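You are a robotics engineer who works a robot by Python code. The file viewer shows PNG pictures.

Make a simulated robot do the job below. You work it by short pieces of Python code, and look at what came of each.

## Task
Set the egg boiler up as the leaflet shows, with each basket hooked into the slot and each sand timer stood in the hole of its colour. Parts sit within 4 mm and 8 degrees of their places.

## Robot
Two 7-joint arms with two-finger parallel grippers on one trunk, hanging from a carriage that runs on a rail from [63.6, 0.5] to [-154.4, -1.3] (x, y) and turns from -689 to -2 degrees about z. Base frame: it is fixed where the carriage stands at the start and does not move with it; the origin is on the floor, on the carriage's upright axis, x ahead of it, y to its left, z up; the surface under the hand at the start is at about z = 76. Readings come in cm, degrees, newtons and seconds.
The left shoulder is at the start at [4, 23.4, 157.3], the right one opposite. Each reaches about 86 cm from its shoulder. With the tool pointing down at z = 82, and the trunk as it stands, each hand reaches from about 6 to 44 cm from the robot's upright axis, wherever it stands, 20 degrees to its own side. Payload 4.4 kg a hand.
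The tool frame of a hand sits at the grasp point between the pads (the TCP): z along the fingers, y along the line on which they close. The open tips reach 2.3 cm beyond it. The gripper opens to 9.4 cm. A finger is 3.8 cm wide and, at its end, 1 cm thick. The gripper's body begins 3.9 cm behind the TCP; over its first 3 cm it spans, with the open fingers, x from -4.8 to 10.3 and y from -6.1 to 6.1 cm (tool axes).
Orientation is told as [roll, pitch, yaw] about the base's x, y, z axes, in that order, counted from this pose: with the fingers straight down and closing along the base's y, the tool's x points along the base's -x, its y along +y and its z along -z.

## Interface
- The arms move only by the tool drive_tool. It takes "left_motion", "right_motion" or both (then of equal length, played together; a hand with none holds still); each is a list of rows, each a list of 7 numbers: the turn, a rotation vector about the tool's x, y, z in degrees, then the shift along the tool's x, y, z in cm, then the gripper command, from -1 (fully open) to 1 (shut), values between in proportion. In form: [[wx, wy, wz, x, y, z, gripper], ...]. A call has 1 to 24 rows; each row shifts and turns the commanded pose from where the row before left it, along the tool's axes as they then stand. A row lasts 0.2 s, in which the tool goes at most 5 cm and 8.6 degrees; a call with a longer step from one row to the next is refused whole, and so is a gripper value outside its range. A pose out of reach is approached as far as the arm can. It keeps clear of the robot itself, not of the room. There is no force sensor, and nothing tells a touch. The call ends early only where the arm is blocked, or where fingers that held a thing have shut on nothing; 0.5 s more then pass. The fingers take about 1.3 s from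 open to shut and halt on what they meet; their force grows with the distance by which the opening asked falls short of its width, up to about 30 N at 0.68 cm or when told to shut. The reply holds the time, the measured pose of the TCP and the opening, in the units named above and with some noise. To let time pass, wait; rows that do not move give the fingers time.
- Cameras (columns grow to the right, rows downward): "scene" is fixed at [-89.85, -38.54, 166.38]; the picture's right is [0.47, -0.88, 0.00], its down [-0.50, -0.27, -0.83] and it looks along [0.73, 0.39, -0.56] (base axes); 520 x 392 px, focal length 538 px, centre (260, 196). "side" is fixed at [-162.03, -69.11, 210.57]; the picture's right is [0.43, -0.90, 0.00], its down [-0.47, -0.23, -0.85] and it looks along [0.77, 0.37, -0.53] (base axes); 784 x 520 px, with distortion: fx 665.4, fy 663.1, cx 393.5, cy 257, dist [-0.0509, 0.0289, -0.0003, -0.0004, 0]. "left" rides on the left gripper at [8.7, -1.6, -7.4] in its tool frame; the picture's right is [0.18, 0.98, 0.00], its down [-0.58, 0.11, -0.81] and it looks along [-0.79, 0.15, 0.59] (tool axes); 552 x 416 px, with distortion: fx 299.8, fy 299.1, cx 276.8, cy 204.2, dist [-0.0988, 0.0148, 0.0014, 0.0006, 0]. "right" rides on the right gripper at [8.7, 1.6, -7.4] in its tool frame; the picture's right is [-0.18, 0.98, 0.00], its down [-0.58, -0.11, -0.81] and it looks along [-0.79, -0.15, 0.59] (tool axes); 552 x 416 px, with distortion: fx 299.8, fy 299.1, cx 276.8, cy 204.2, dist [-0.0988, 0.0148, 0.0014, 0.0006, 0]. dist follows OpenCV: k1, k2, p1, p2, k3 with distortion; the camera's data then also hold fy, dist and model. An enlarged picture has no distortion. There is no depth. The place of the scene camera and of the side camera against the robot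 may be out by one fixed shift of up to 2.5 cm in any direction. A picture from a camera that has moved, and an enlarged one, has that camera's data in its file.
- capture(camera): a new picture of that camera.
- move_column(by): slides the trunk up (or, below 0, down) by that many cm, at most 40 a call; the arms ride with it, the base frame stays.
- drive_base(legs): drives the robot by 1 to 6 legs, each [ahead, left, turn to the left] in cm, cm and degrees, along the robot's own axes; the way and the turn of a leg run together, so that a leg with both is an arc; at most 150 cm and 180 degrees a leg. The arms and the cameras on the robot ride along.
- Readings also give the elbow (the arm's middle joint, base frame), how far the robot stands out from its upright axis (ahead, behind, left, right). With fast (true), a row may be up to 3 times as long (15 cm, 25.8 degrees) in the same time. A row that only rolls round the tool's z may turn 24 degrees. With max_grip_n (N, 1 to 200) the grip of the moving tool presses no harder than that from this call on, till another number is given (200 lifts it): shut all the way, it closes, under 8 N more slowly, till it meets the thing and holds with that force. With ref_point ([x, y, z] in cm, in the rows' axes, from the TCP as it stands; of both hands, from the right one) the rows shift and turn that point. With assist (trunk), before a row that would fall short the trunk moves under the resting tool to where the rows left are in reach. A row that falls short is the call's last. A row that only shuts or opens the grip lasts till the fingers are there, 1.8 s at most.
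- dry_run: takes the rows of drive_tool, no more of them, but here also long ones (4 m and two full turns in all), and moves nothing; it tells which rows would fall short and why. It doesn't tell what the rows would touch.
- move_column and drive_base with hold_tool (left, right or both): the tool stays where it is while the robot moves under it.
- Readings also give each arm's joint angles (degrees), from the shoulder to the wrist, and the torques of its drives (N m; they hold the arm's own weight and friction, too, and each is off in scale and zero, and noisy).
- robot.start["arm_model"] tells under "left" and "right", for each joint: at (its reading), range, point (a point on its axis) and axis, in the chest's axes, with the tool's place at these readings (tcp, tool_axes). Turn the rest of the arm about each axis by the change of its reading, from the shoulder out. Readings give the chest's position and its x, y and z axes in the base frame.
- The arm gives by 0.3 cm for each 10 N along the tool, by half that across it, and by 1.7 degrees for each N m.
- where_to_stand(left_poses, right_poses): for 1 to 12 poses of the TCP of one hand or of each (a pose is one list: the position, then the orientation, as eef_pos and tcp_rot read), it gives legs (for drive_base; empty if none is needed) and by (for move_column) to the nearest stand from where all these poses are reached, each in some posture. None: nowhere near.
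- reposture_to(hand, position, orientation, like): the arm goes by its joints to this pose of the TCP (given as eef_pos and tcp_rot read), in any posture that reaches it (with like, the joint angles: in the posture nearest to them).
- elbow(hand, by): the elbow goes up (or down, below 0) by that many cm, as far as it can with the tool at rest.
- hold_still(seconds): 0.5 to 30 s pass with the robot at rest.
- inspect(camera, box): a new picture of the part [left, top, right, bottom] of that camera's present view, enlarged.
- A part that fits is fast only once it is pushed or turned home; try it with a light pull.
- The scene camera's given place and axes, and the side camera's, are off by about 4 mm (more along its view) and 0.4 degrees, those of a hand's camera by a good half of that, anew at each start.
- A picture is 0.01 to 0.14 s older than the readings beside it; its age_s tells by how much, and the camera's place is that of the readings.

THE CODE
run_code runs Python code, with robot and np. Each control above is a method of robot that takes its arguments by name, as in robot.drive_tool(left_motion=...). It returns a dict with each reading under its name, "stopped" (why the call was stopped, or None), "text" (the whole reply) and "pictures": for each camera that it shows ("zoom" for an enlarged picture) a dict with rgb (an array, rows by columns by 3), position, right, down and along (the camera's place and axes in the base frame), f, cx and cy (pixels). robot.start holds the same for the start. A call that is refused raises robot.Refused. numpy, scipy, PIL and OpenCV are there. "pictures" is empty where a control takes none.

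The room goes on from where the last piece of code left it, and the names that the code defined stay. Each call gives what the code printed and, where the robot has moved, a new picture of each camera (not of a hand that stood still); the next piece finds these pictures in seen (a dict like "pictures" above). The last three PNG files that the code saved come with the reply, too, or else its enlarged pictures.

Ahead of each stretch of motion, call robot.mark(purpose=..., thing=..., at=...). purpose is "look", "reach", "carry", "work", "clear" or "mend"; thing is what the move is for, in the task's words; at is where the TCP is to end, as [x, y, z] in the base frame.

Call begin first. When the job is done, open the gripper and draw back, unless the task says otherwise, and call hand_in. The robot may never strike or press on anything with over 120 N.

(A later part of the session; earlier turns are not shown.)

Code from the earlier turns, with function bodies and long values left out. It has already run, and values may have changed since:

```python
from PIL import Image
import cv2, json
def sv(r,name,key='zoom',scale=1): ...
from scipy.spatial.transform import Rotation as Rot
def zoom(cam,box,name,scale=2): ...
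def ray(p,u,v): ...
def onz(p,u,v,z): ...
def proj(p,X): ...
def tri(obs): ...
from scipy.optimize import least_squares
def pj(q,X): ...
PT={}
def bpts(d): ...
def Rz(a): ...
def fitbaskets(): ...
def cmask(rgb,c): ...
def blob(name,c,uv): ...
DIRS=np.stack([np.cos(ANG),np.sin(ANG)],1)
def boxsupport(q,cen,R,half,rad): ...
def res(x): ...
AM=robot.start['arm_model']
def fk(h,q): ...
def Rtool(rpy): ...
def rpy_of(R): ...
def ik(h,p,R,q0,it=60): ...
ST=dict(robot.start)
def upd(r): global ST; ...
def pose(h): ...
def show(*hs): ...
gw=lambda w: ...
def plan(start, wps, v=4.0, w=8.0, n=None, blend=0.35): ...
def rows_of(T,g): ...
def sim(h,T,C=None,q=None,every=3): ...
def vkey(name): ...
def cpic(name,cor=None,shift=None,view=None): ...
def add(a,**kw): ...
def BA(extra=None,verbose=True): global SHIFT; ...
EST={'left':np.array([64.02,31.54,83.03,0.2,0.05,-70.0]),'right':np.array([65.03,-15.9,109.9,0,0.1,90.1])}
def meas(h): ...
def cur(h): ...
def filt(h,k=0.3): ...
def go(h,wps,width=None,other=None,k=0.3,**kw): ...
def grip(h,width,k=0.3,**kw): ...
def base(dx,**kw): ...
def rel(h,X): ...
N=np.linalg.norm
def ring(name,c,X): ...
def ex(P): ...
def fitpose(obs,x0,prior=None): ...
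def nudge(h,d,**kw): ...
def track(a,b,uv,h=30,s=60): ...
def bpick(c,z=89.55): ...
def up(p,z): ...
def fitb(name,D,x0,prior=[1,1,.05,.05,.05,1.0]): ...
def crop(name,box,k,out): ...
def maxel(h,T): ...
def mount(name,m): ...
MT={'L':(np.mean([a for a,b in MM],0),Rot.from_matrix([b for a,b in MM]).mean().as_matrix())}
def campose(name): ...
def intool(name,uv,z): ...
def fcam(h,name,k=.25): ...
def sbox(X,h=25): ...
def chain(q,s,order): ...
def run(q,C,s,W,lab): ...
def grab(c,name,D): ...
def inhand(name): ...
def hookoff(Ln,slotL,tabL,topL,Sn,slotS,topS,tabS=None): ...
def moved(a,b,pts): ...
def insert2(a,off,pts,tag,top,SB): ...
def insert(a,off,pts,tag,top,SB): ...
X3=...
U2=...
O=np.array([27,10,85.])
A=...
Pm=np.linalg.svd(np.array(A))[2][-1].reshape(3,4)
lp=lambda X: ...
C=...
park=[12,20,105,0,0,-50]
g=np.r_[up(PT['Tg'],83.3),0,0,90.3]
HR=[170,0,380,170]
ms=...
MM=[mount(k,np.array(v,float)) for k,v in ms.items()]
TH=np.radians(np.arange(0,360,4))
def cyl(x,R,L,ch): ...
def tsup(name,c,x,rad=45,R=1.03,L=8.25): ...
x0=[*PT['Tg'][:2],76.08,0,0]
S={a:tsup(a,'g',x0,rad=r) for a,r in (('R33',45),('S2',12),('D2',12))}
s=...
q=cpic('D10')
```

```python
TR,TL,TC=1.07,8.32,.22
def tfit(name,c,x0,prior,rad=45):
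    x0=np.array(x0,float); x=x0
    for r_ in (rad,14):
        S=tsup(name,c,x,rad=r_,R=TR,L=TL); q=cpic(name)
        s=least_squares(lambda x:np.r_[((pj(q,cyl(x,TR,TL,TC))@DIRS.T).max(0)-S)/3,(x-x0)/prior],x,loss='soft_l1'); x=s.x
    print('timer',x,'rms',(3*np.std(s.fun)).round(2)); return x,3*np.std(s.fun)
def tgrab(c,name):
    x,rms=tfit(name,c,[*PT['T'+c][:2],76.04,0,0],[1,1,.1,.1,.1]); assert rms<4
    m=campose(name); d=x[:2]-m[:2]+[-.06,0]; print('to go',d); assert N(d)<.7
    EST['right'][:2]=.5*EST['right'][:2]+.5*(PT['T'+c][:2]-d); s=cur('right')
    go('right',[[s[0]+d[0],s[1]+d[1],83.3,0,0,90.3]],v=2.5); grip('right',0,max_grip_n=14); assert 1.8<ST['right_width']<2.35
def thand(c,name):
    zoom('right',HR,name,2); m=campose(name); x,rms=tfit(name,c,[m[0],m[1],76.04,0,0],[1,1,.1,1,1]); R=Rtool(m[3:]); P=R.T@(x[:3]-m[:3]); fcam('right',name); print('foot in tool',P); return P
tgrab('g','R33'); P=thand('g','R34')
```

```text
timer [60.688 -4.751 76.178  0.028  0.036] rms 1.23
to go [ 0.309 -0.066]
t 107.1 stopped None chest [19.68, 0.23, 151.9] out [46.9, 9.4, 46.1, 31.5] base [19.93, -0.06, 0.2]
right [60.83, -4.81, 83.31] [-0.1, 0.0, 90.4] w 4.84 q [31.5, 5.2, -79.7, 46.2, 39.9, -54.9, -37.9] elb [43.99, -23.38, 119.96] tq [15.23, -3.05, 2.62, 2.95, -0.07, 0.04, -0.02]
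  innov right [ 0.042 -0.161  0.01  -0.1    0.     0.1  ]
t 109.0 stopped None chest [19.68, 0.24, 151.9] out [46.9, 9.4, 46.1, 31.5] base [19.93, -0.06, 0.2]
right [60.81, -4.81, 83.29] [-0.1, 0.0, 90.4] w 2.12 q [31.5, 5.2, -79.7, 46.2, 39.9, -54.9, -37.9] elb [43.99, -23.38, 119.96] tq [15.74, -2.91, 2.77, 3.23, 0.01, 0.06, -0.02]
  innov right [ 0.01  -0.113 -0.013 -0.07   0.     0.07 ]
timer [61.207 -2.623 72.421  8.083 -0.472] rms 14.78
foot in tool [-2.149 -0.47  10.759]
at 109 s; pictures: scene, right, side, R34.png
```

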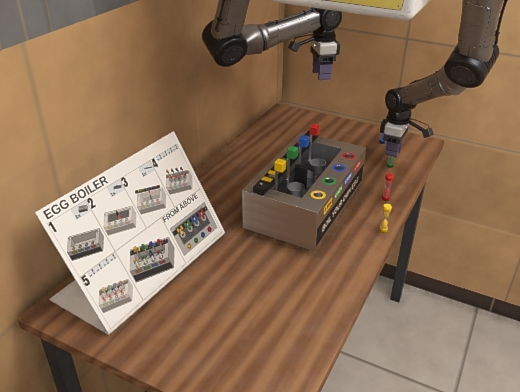

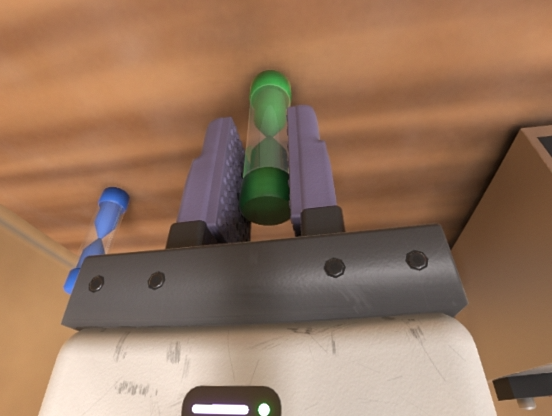

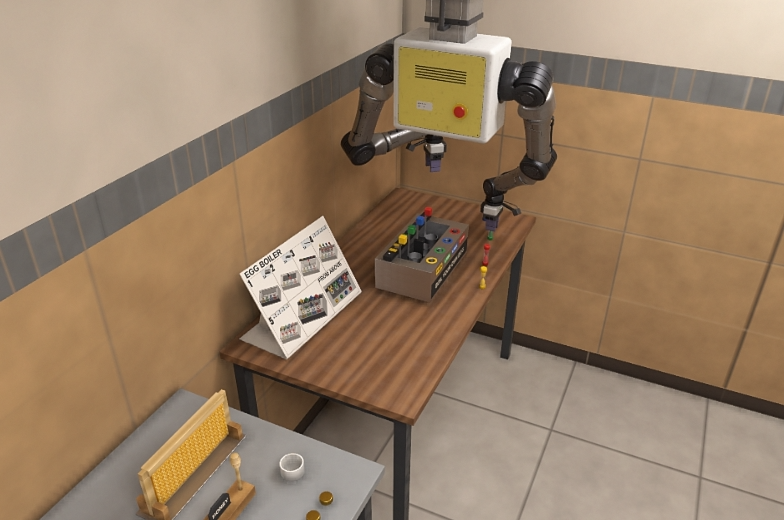

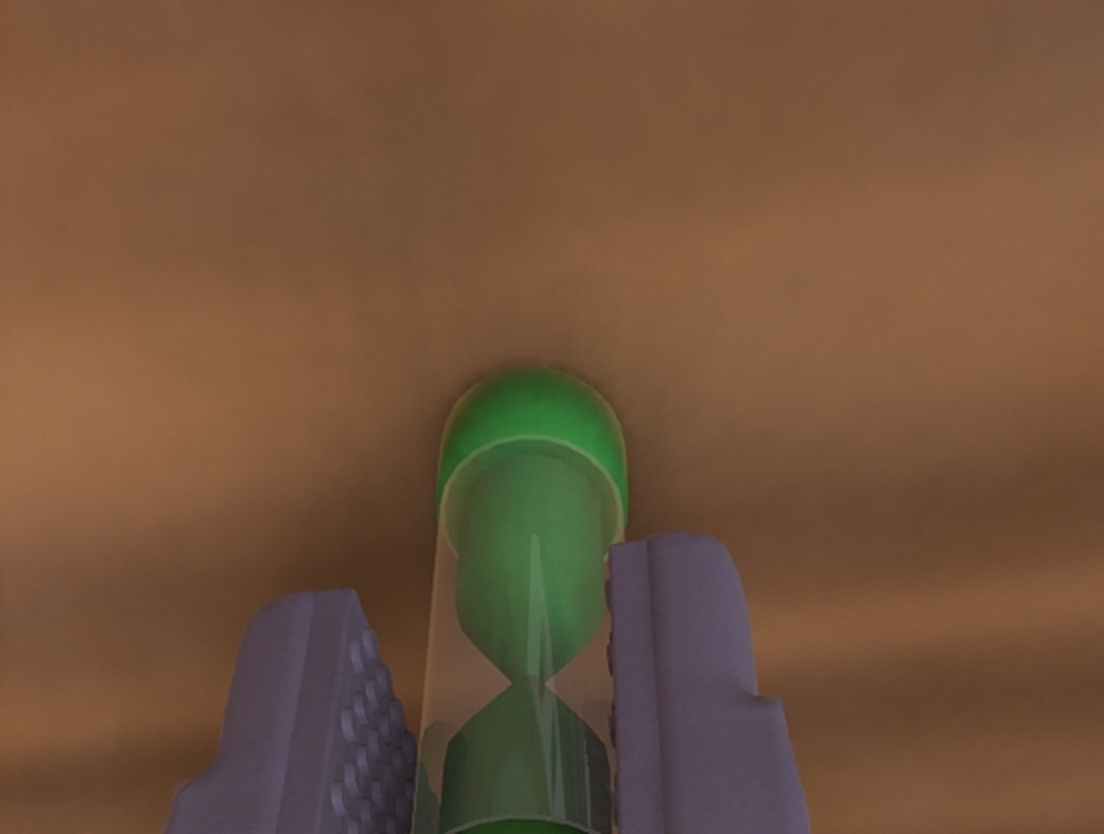

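```python
UPD=DIRS[:,1]<-.2
def foot(c,name,zt):
    m=campose(name); R=Rtool(m[3:]); x0=np.r_[m[:3]+R@[0,0,zt],0,0]; S=tsup(name,c,x0,rad=35,R=TR,L=TL); q=cpic(name)
    s=least_squares(lambda d:((pj(q,cyl(np.r_[m[:3]+R@[d[0],d[1],zt],0,0],TR,TL,TC))@DIRS.T).max(0)-S)[UPD],[0,0],loss='soft_l1'); print('foot in tool',s.x,zt,'rms',np.std(s.fun).round(2)); assert np.std(s.fun)<4; return np.r_[s.x,zt]
P=foot('g','R34',7.2)
def tcarry(c,P,via=[]):
    e=np.r_[PT['H_'+c]-Rtool([0,0,90.3])@P,0,0,90.3]; s=cur('right')
    robot.mark(purpose='carry',thing=dict(g='green',r='red',y='yellow',b='blue')[c]+' sand timer',at=[float(e[0]),float(e[1]),94.0])
    go('right',[up(s,101)]+via+[up(e,101.5),up(e,e[2]+1.6)],k=.4)
tcarry('g',P)
zoom('right',HR,'R35',2); fcam('right','R35'); SB=sbox(PT['H_g']+[0,0,2],14); zoom('scene',SB,'S35',2)
```

```text
foot in tool [-0.161 -0.045] 7.2 rms 1.86
t 112.6 stopped None chest [19.67, 0.23, 151.92] out [44.5, 9.4, 46.1, 36.1] base [19.93, -0.06, 0.2]
right [23.92, 2.33, 97.9] [0.4, 0.0, 90.4] w 2.09 q [10.9, 14.6, -101.0, 109.5, 8.3, -92.9, 11.2] elb [30.42, -29.62, 115.39] tq [2.59, -2.87, 1.15, 6.91, 0.1, 0.07, -0.11]
  innov right [ 0.172 -0.149  0.05   0.4    0.     0.1  ]
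at 113 s; pictures: scene, right, side, R35.png, S35.png
```

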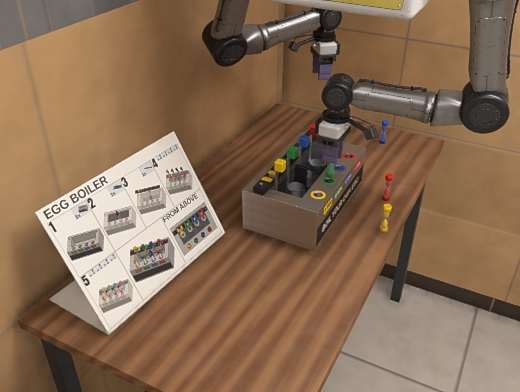

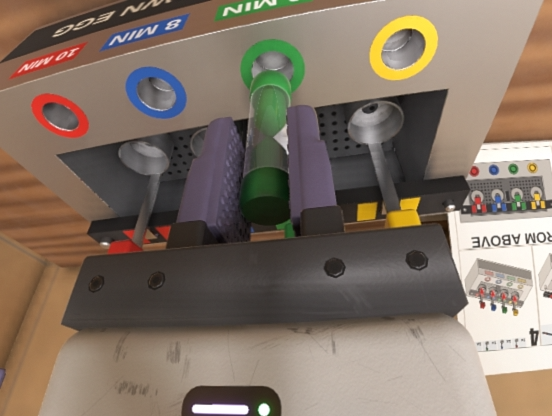

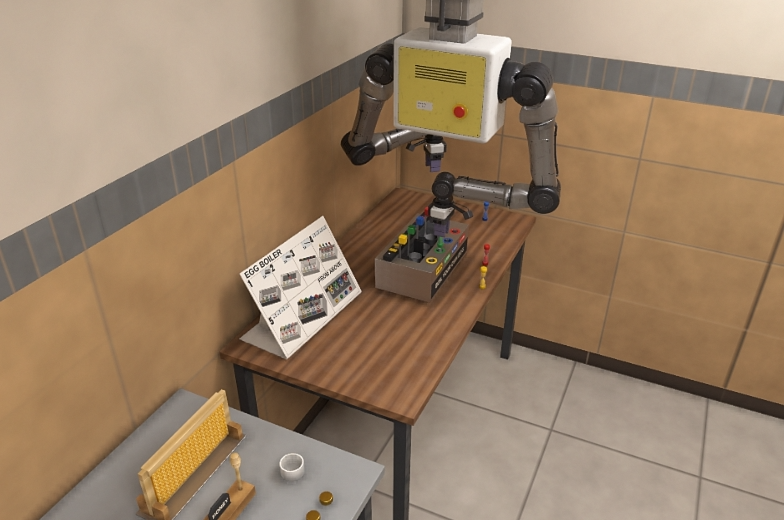

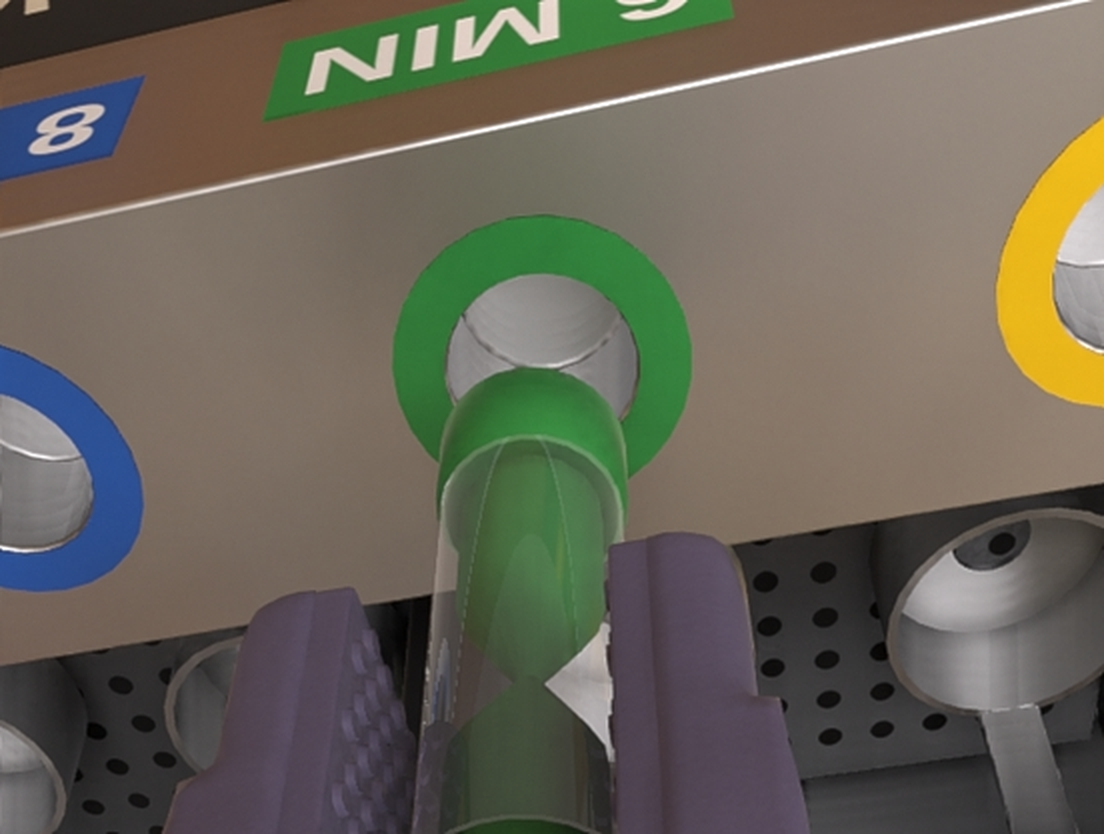

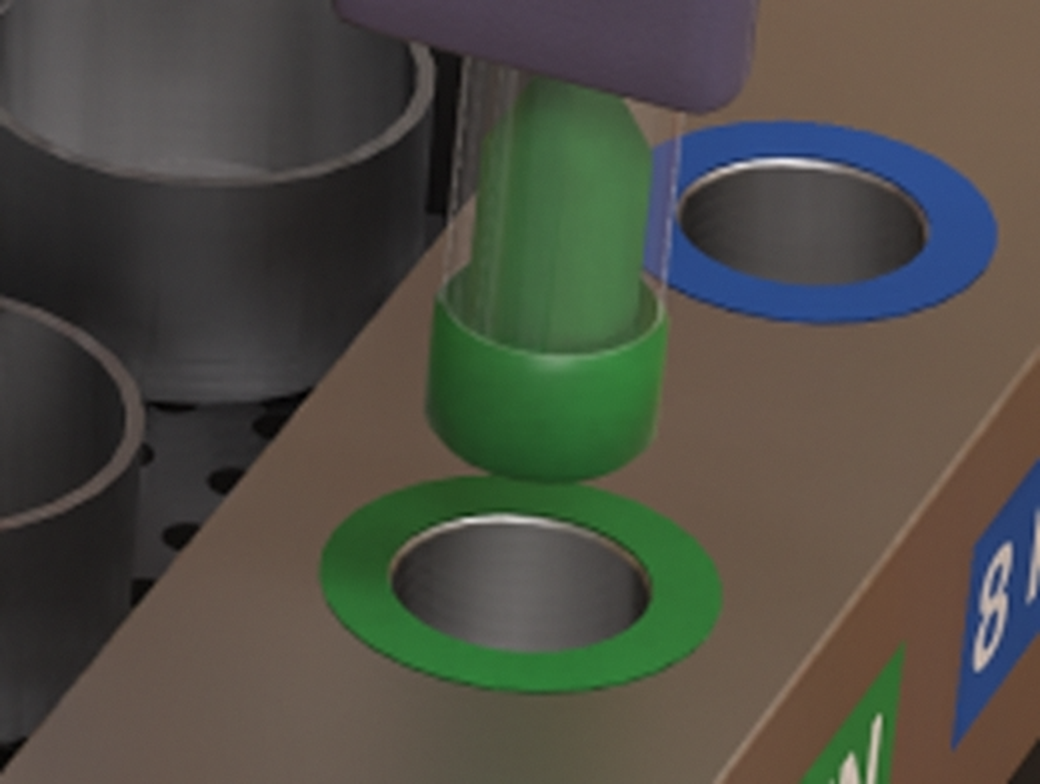

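```python
def ringoff(c,name,P):
    q=cpic(name); H=PT['H_'+c]; circ=lambda x:np.stack([x[0]+x[2]*np.cos(TH),x[1]+x[2]*np.sin(TH),0*TH+89.06],1)
    m=cv2.morphologyEx(cmask(q['rgb'],c).astype(np.uint8),cv2.MORPH_OPEN,np.ones((5,5))); roi=np.zeros_like(m); cv2.fillConvexPoly(roi,pj(q,circ([*H[:2],2.55])).astype(np.int32),1)
    v,u=np.nonzero(m&roi); S=(np.stack([u+.5,v+.5],1)@DIRS.T).max(0)+.5; sel=DIRS[:,1]<.2
    s=least_squares(lambda x:((pj(q,circ(x))@DIRS.T).max(0)-S)[sel],[*H[:2],1.93],loss='soft_l1'); assert np.std(s.fun)<2
    cp=campose(name); F=cp[:3]+Rtool(cp[3:])@P; o=F-[s.x[0],s.x[1],89.06]; print('ring',s.x,'rms',np.std(s.fun).round(2),'foot off',o); return o,s.x
o,rx=ringoff('g','R35',P)
oo,d=ray(cpic('R35'),540,366); print('hole floor',oo+d*(rx[1]+1.17-oo[1])/d[1])
def scenechk(c,name,o):
    q=cpic(name); im=q['rgb'].copy(); cv2.polylines(im,[cv2.convexHull(pj(q,cyl(np.r_[PT['H_'+c]+o,0,0],TR,TL,TC)).astype(np.int32))],True,(255,255,255),1); Image.fromarray(im).save('chk.png')
scenechk('g','S35',o)
```

```text
ring [23.752  2.595  1.897] rms 0.31 foot off [0.097 0.083 1.608]
hole floor [24.021  3.765 86.782]
at 113 s; pictures: chk.png
```

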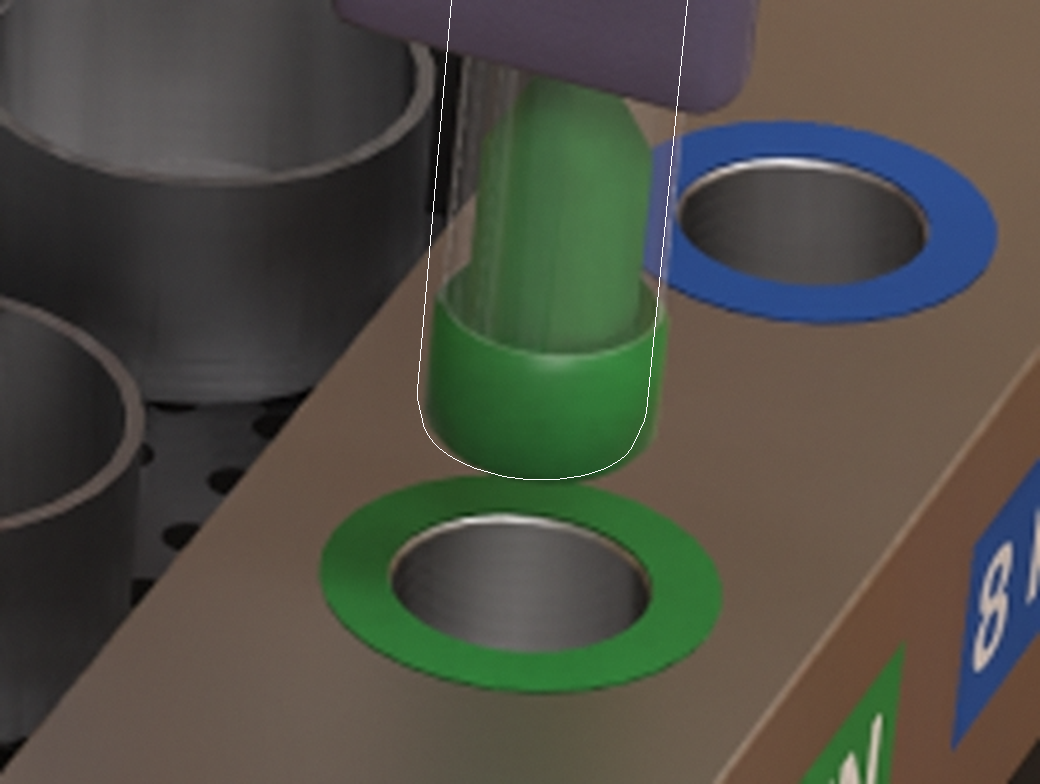

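```python
def tinsert(c,o,a,tag,SB):
    s=cur('right'); go('right',[s+[-o[0],-o[1],-.8,0,0,0],s+[-o[0],-o[1],-o[2]-.7,0,0,0]],v=.7)
    zoom('right',HR,'R%da'%tag,2); t=track(a,'R%da'%tag,(533,470),h=50,s=40); print(t)
    ok=N(np.array(t[0])-[533,470])<5 and meas('right')[2]<s[2]-o[2]-.4
    if ok: nudge('right',[0,0,-1.5],v=.8)
    zoom('right',HR,'R%db'%tag,2); print(track(a,'R%db'%tag,(530,690),h=60,s=40)); zoom('scene',SB,'S%db'%tag,2); return ok
print(tinsert('g',o-[0,.08,0],'R35',36,SB))
```

```text
t 113.9 stopped None chest [19.68, 0.23, 151.92] out [44.5, 9.4, 46.1, 35.9] base [19.93, -0.06, 0.2]
right [23.9, 2.35, 95.73] [0.4, -0.1, 90.4] w 2.09 q [10.3, 14.5, -101.2, 105.4, 7.7, -89.0, 10.8] elb [29.68, -29.61, 115.49] tq [1.43, -2.71, 0.55, 6.45, 0.04, 0.11, -0.11]
  innov right [ 0.172 -0.087  0.168  0.191 -0.071  0.087]
((np.float64(532.7398252487183), np.float64(470.35560524463654)), np.float32(0.7459471))
t 114.9 stopped None chest [19.68, 0.24, 151.92] out [44.5, 9.4, 46.1, 35.6] base [19.93, -0.06, 0.2]
right [23.73, 2.37, 94.36] [0.4, -0.1, 90.4] w 2.09 q [10.0, 14.1, -101.2, 102.5, 7.5, -86.6, 10.5] elb [29.41, -29.37, 115.15] tq [1.04, -2.88, 0.55, 6.64, -0.01, 0.12, -0.07]
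  innov right [-0.05  -0.041  0.248  0.134 -0.05   0.061]
((np.float64(546.0475636422634), np.float64(704.7331193983555)), np.float32(0.69796395))
True
at 115 s; pictures: scene, right, side, R36a.png, R36b.png, S36b.png
```

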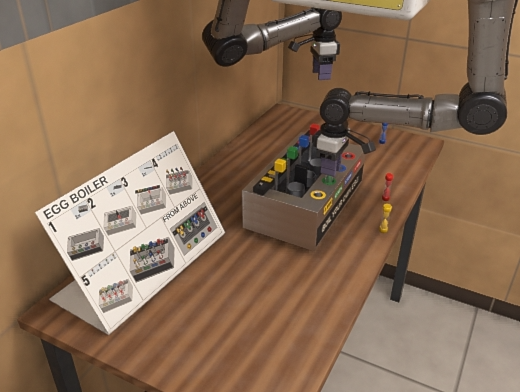

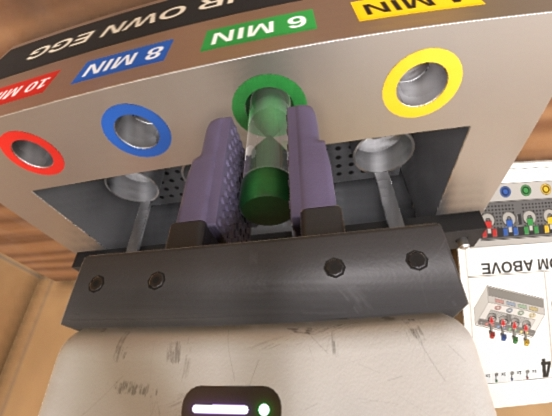

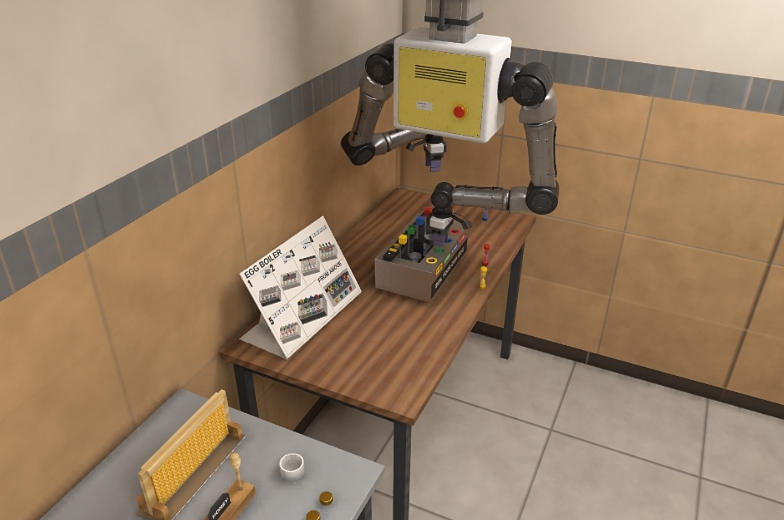

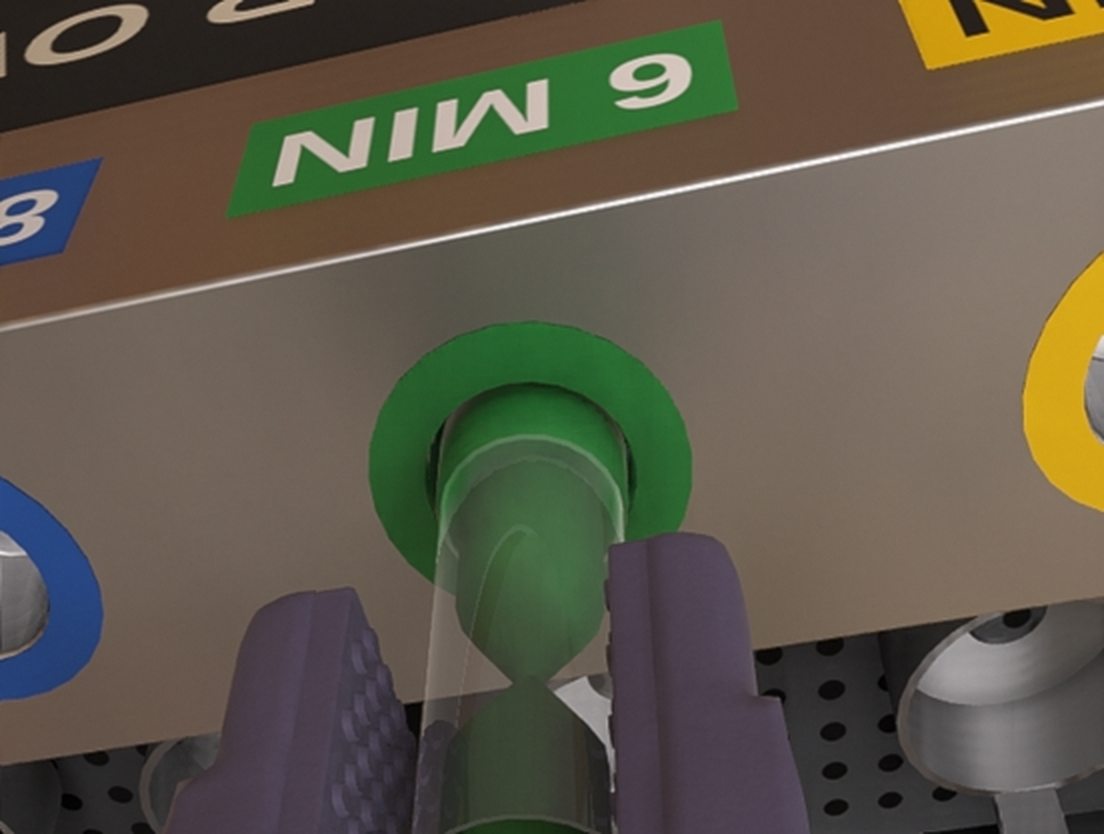

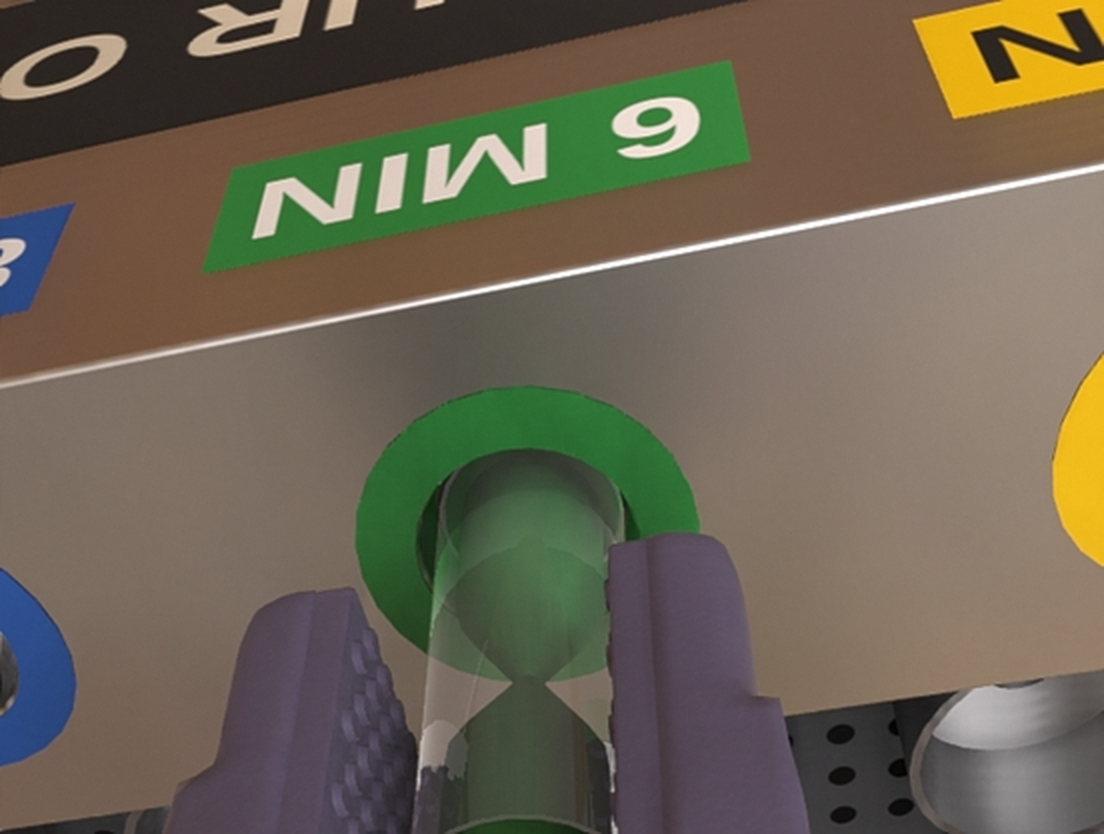

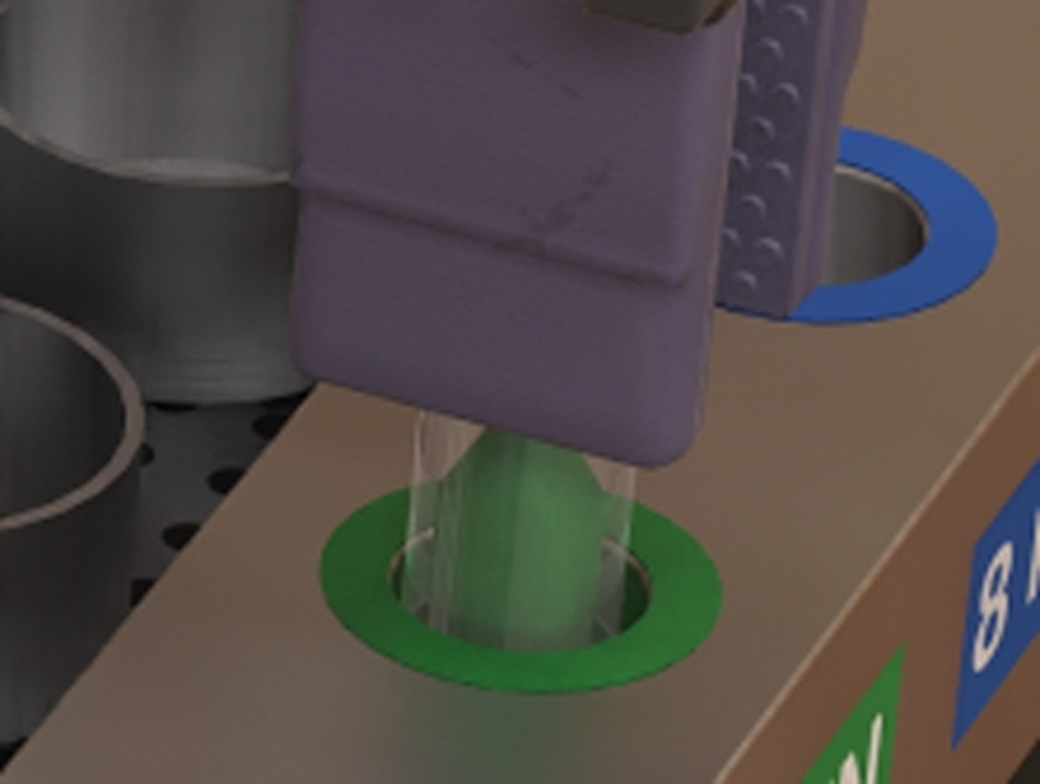

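```python
NM=dict(g='green',r='red',y='yellow',b='blue')
r=nudge('right',[0,0,-.2])
def tnext(c0,c,tag):
    s=cur('right'); robot.mark(purpose='clear',thing=NM[c0]+' sand timer',at=[float(a) for a in s[:3]]); grip('right',4.8)
    g=np.r_[up(PT['T'+c],83.3),0,0,90.3]; robot.mark(purpose='reach',thing=NM[c]+' sand timer',at=[float(a) for a in g[:3]])
    go('right',[up(cur('right'),101.5),up(g,100),up(g,88.5)],k=.45)
    zoom('right',HR,'R%d'%tag,2); zoom('side',[375,195,475,275],'D%d'%tag,2)
tnext('g','y',37)
print(tfit('D37','g',[*PT['H_g'][:2],86.8,0,0],[.1,.1,1,1,1],rad=10) if False else '')
```

```text
t 115.4 stopped None chest [19.68, 0.22, 151.93] out [44.5, 9.4, 46.1, 35.7] base [19.93, -0.06, 0.2]
right [23.87, 2.35, 94.06] [0.4, -0.1, 90.4] w 2.09 q [10.0, 14.1, -101.2, 102.3, 7.5, -86.4, 10.4] elb [29.41, -29.37, 115.15] tq [1.21, -3.42, 0.31, 5.12, 0.01, 0.24, -0.03]
  innov right [ 0.105 -0.049  0.074  0.094 -0.035  0.043]
t 116.4 stopped None chest [19.68, 0.24, 151.91] out [44.5, 9.4, 46.1, 35.6] base [19.93, -0.06, 0.2]
right [23.84, 2.41, 93.9] [0.5, 0.0, 90.2] w 4.82 q [10.0, 14.1, -101.2, 102.1, 7.4, -86.3, 10.4] elb [29.41, -29.37, 115.15] tq [1.83, -2.85, 0.49, 6.71, 0.08, 0.02, -0.09]
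  innov right [ 0.044  0.026 -0.109  0.166  0.076 -0.17 ]
t 118.8 stopped None chest [19.69, 0.24, 151.91] out [44.5, 9.4, 46.1, 49.0] base [19.93, -0.06, 0.2]
right [26.7, -12.89, 88.4] [-0.2, 0.1, 90.3] w 4.82 q [13.5, 33.8, -103.3, 103.4, 6.1, -67.9, 8.8] elb [30.65, -41.49, 119.83] tq [2.34, 4.15, 0.54, 6.61, 0.03, 0.02, -0.02]
  innov right [-0.04   0.074 -0.1   -0.2    0.1    0.   ]
at 119 s; pictures: scene, right, side, R37.png, D37.png
```

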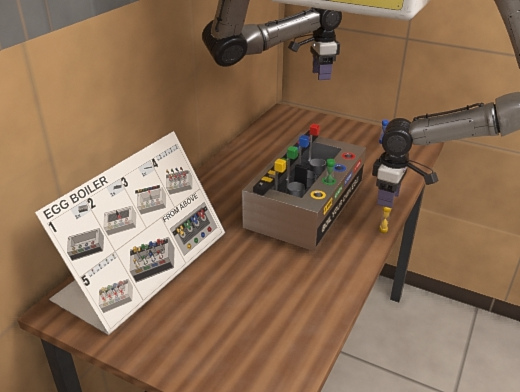

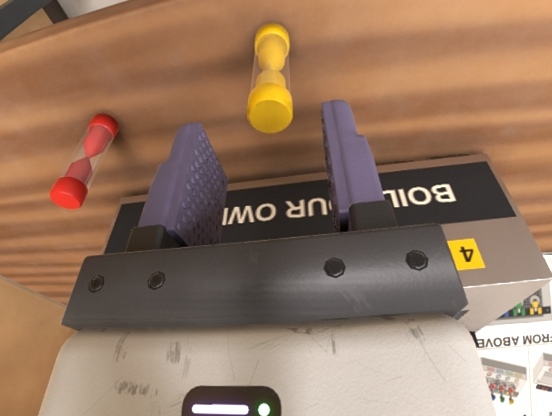

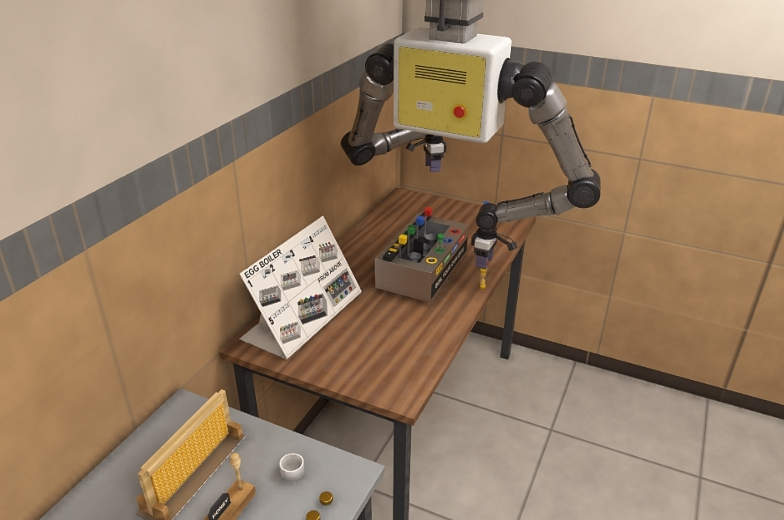

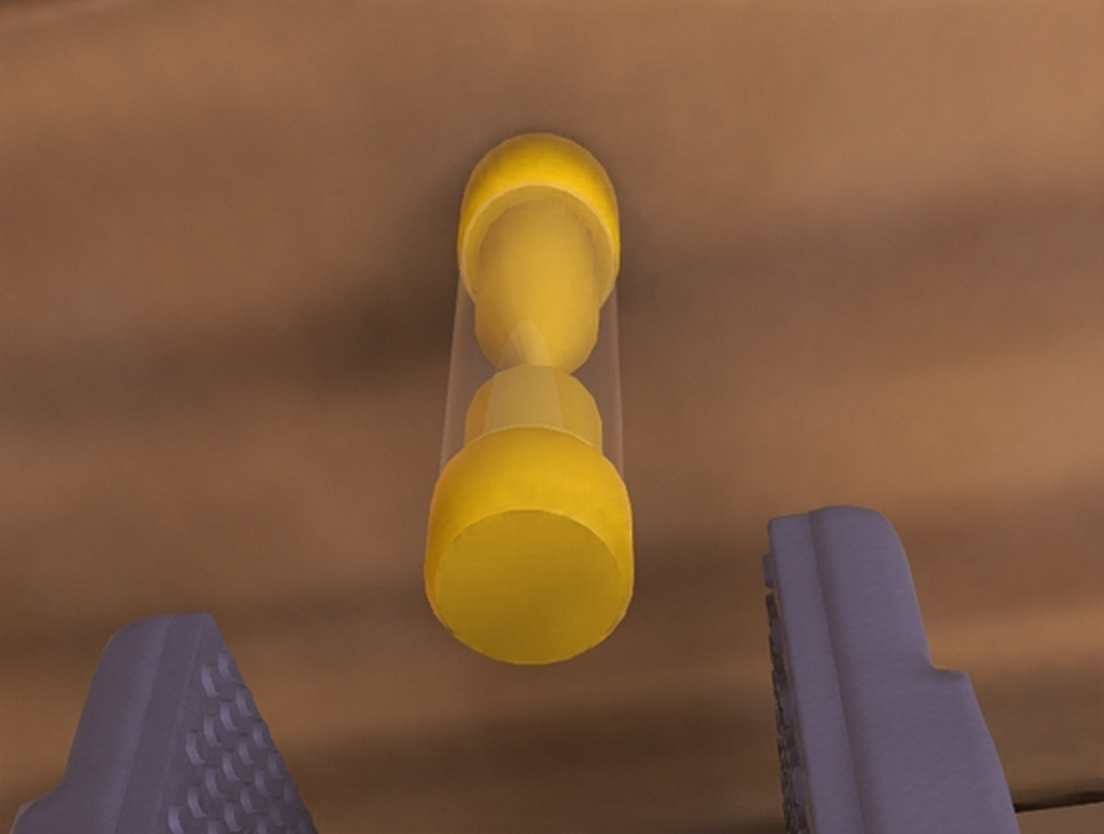

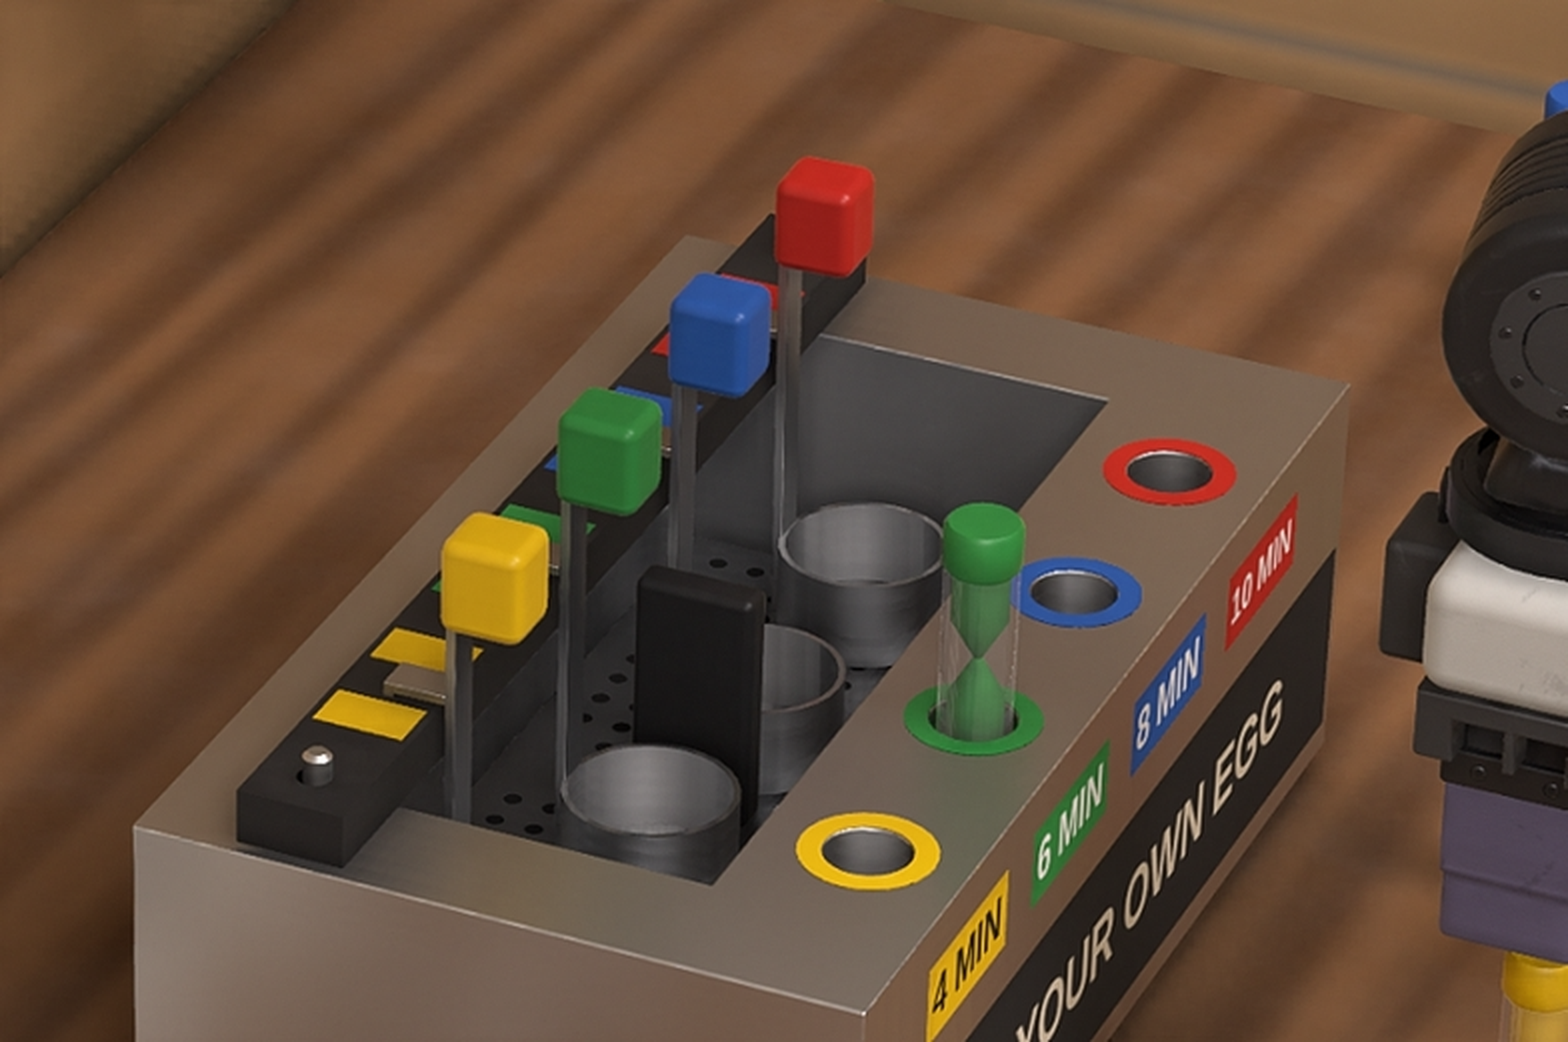

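```python
oo,d=ray(cpic('D37'),985,522); print('green top',oo+d*(PT['H_g'][0]-oo[0])/d[0])
def tdo(c,tag,via=[]):
    tgrab(c,'R%d'%tag); zoom('right',HR,'R%d'%(tag+1),2); fcam('right','R%d'%(tag+1)); P=foot(c,'R%d'%(tag+1),EST['right'][2]-76.1)
    tcarry(c,P,via); n='R%d'%(tag+2); zoom('right',HR,n,2); fcam('right',n); SB=sbox(PT['H_'+c]+[0,0,2],14); zoom('scene',SB,'S%d'%(tag+2),2)
    print(track('R%d'%(tag+1),n,(533,450),h=50,s=40)); o,rx=ringoff(c,n,P); o=o-[0,.08,0]; scenechk(c,'S%d'%(tag+2),o); return o,SB,P
o,SB,P=tdo('y',37)
```

```text
green top [23.792  2.596 95.175]
timer [ 26.711 -13.045  76.231   0.043   0.129] rms 1.38
to go [-0.082 -0.244]
t 119.9 stopped None chest [19.68, 0.24, 151.91] out [44.5, 9.4, 46.1, 47.2] base [19.93, -0.06, 0.2]
right [26.71, -13.09, 83.34] [-0.2, 0.1, 90.3] w 4.82 q [11.8, 30.3, -102.7, 91.5, 5.8, -59.9, 8.1] elb [30.01, -39.59, 118.36] tq [2.97, 3.89, 0.36, 5.36, 0.09, -0.09, -0.08]
  innov right [ 0.02  -0.021  0.04  -0.2    0.1    0.   ]
t 122.1 stopped None chest [19.68, 0.24, 151.91] out [44.5, 9.4, 46.1, 47.3] base [19.93, -0.06, 0.2]
right [26.71, -13.12, 83.34] [-0.2, 0.1, 90.3] w 2.12 q [11.8, 30.3, -102.7, 91.6, 5.8, -59.9, 8.1] elb [30.01, -39.59, 118.36] tq [2.49, 3.1, 0.31, 5.37, 0.02, 0.02, -0.04]
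  innov right [ 0.014 -0.045  0.028 -0.14   0.07   0.   ]
foot in tool [-0.078 -0.037] 7.239654898516562 rms 1.44
t 124.8 stopped None chest [19.68, 0.24, 151.88] out [44.5, 9.4, 46.1, 35.7] base [19.93, -0.06, 0.2]
right [16.4, 2.22, 97.76] [-0.1, -0.2, 90.2] w 2.12 q [3.8, 13.6, -106.1, 108.3, -0.3, -94.0, 15.6] elb [25.32, -29.08, 114.79] tq [-0.93, -3.37, -0.34, 6.83, 0.14, 0.07, -0.14]
  innov right [ 0.154 -0.284 -0.145 -0.1   -0.2   -0.1  ]
((np.float64(531.7236347794533), np.float64(448.938269559294)), np.float32(0.87978554))
ring [16.235  2.494  1.9  ] rms 0.31 foot off [ 0.112 -0.077  1.542]
at 125 s; pictures: scene, right, side, R39.png, S39.png, chk.png
```

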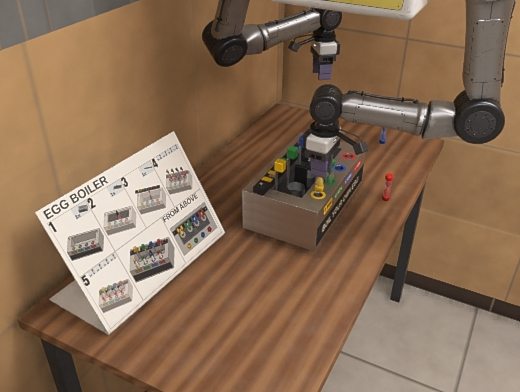

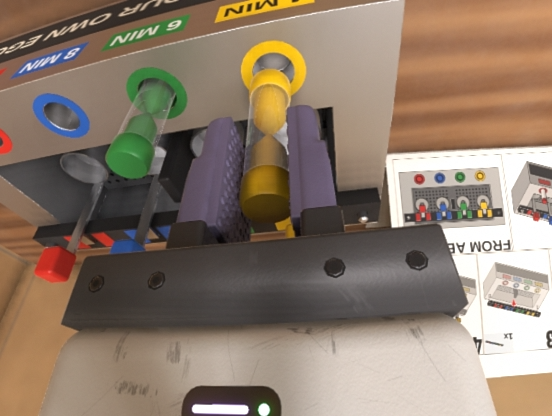

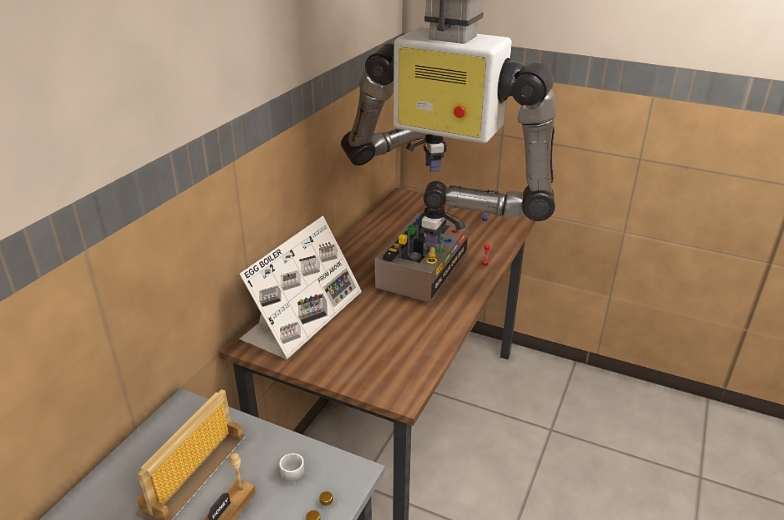

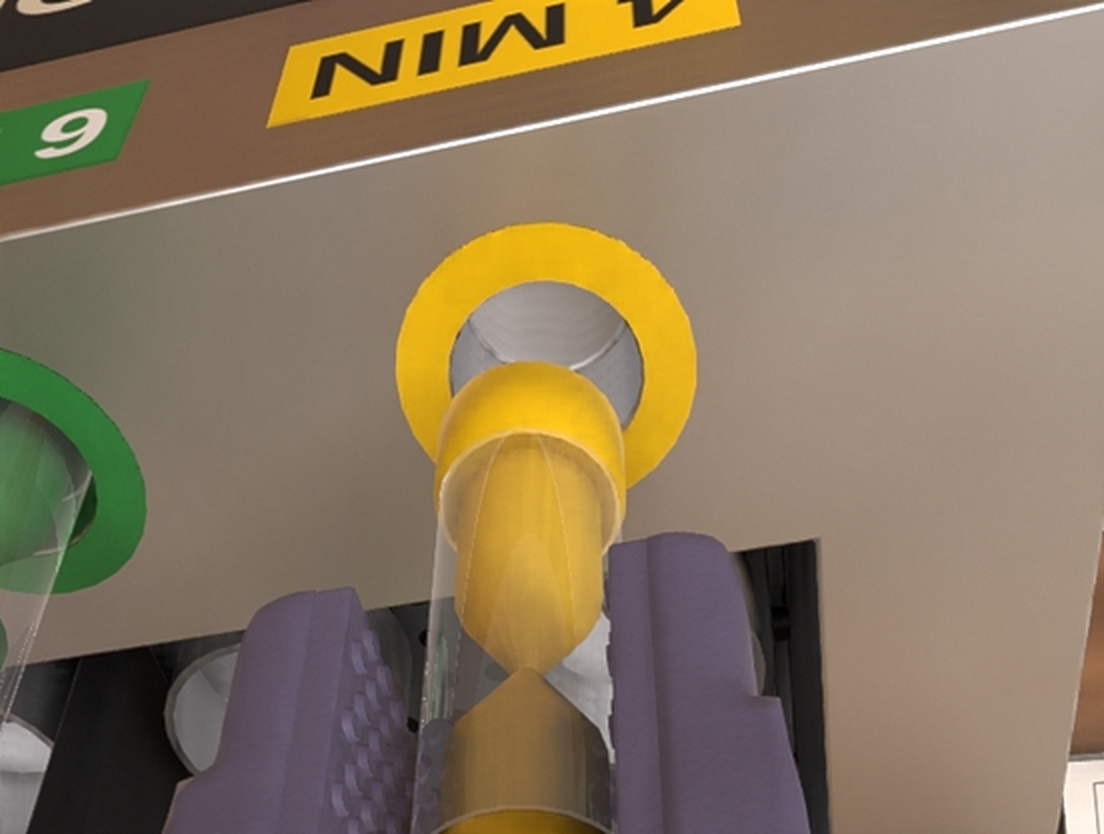

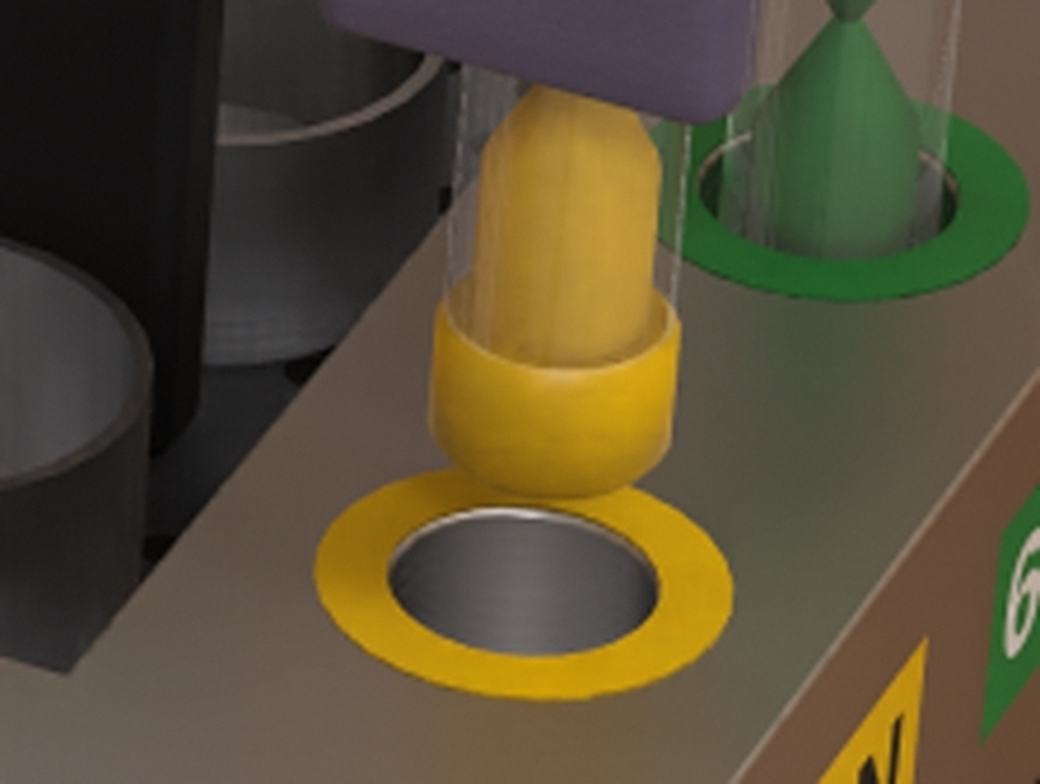

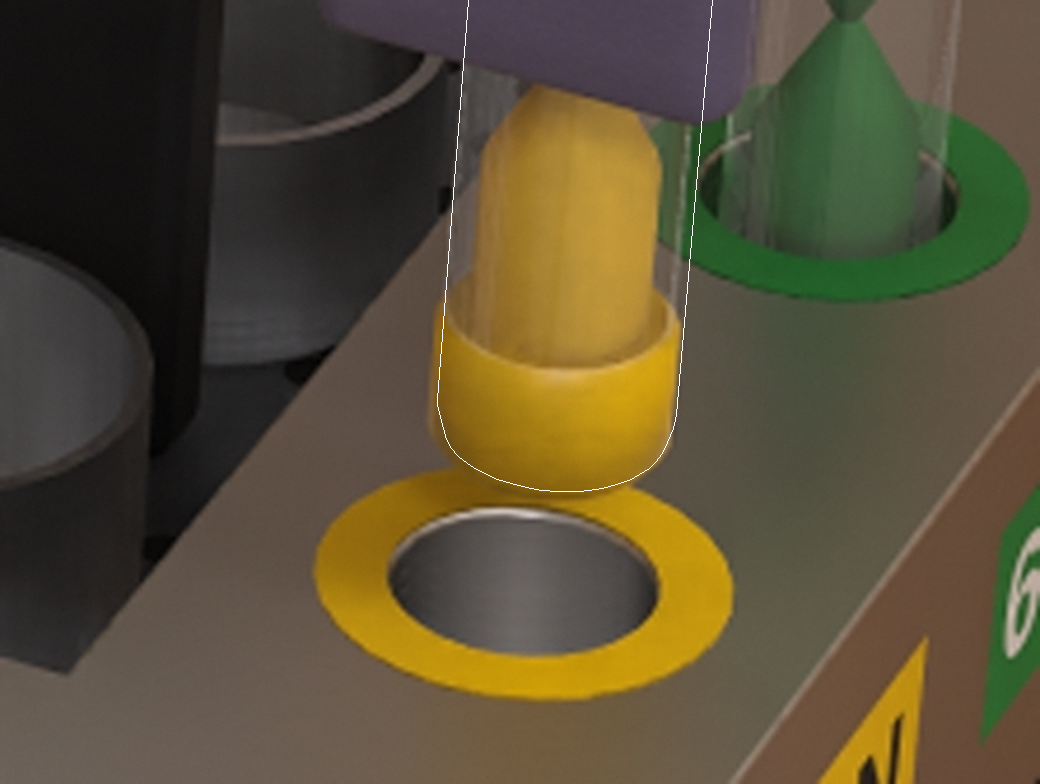

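```python
def tinsert(c,o,a,tag,SB):
    s=cur('right'); go('right',[s+[-o[0],-o[1],-.8,0,0,0],s+[-o[0],-o[1],-o[2]-.7,0,0,0]],v=.7)
    zoom('right',HR,'R%da'%tag,2); t=track(a,'R%da'%tag,(533,470),h=50,s=40); print(t)
    ok=N(np.array(t[0])-[533,470])<5 and meas('right')[2]<s[2]-o[2]-.4
    if ok: nudge('right',[0,0,-1.6],v=.8)
    zoom('right',HR,'R%db'%tag,2); zoom('scene',SB,'S%db'%tag,2); return ok
print(tinsert('y',o+[0,.04,-.04],'R39',40,SB))
```

```text
t 126.2 stopped None chest [19.68, 0.24, 151.88] out [44.5, 9.4, 46.1, 35.4] base [19.93, -0.06, 0.2]
right [16.21, 2.5, 95.71] [-0.1, -0.2, 90.2] w 2.12 q [3.4, 13.2, -106.0, 104.2, -0.5, -90.4, 15.5] elb [25.02, -29.31, 114.67] tq [-2.49, -3.82, -0.46, 6.65, -0.08, 0.16, -0.05]
  innov right [ 0.018  0.014  0.067 -0.043 -0.077 -0.041]
((np.float64(532.7075328528881), np.float64(470.2792626917362)), np.float32(0.9162286))
t 127.3 stopped None chest [19.68, 0.24, 151.87] out [44.5, 9.4, 46.1, 35.2] base [19.93, -0.06, 0.2]
right [16.14, 2.38, 94.25] [-0.1, -0.2, 90.2] w 2.12 q [3.2, 13.0, -105.9, 101.2, -0.7, -87.6, 15.5] elb [24.73, -28.76, 114.51] tq [-2.22, -4.43, -0.96, 6.86, 0.03, 0.09, -0.06]
  innov right [-0.058 -0.11   0.187 -0.03  -0.054 -0.029]
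True
at 127 s; pictures: scene, right, side, R40a.png, R40b.png, S40b.png
```

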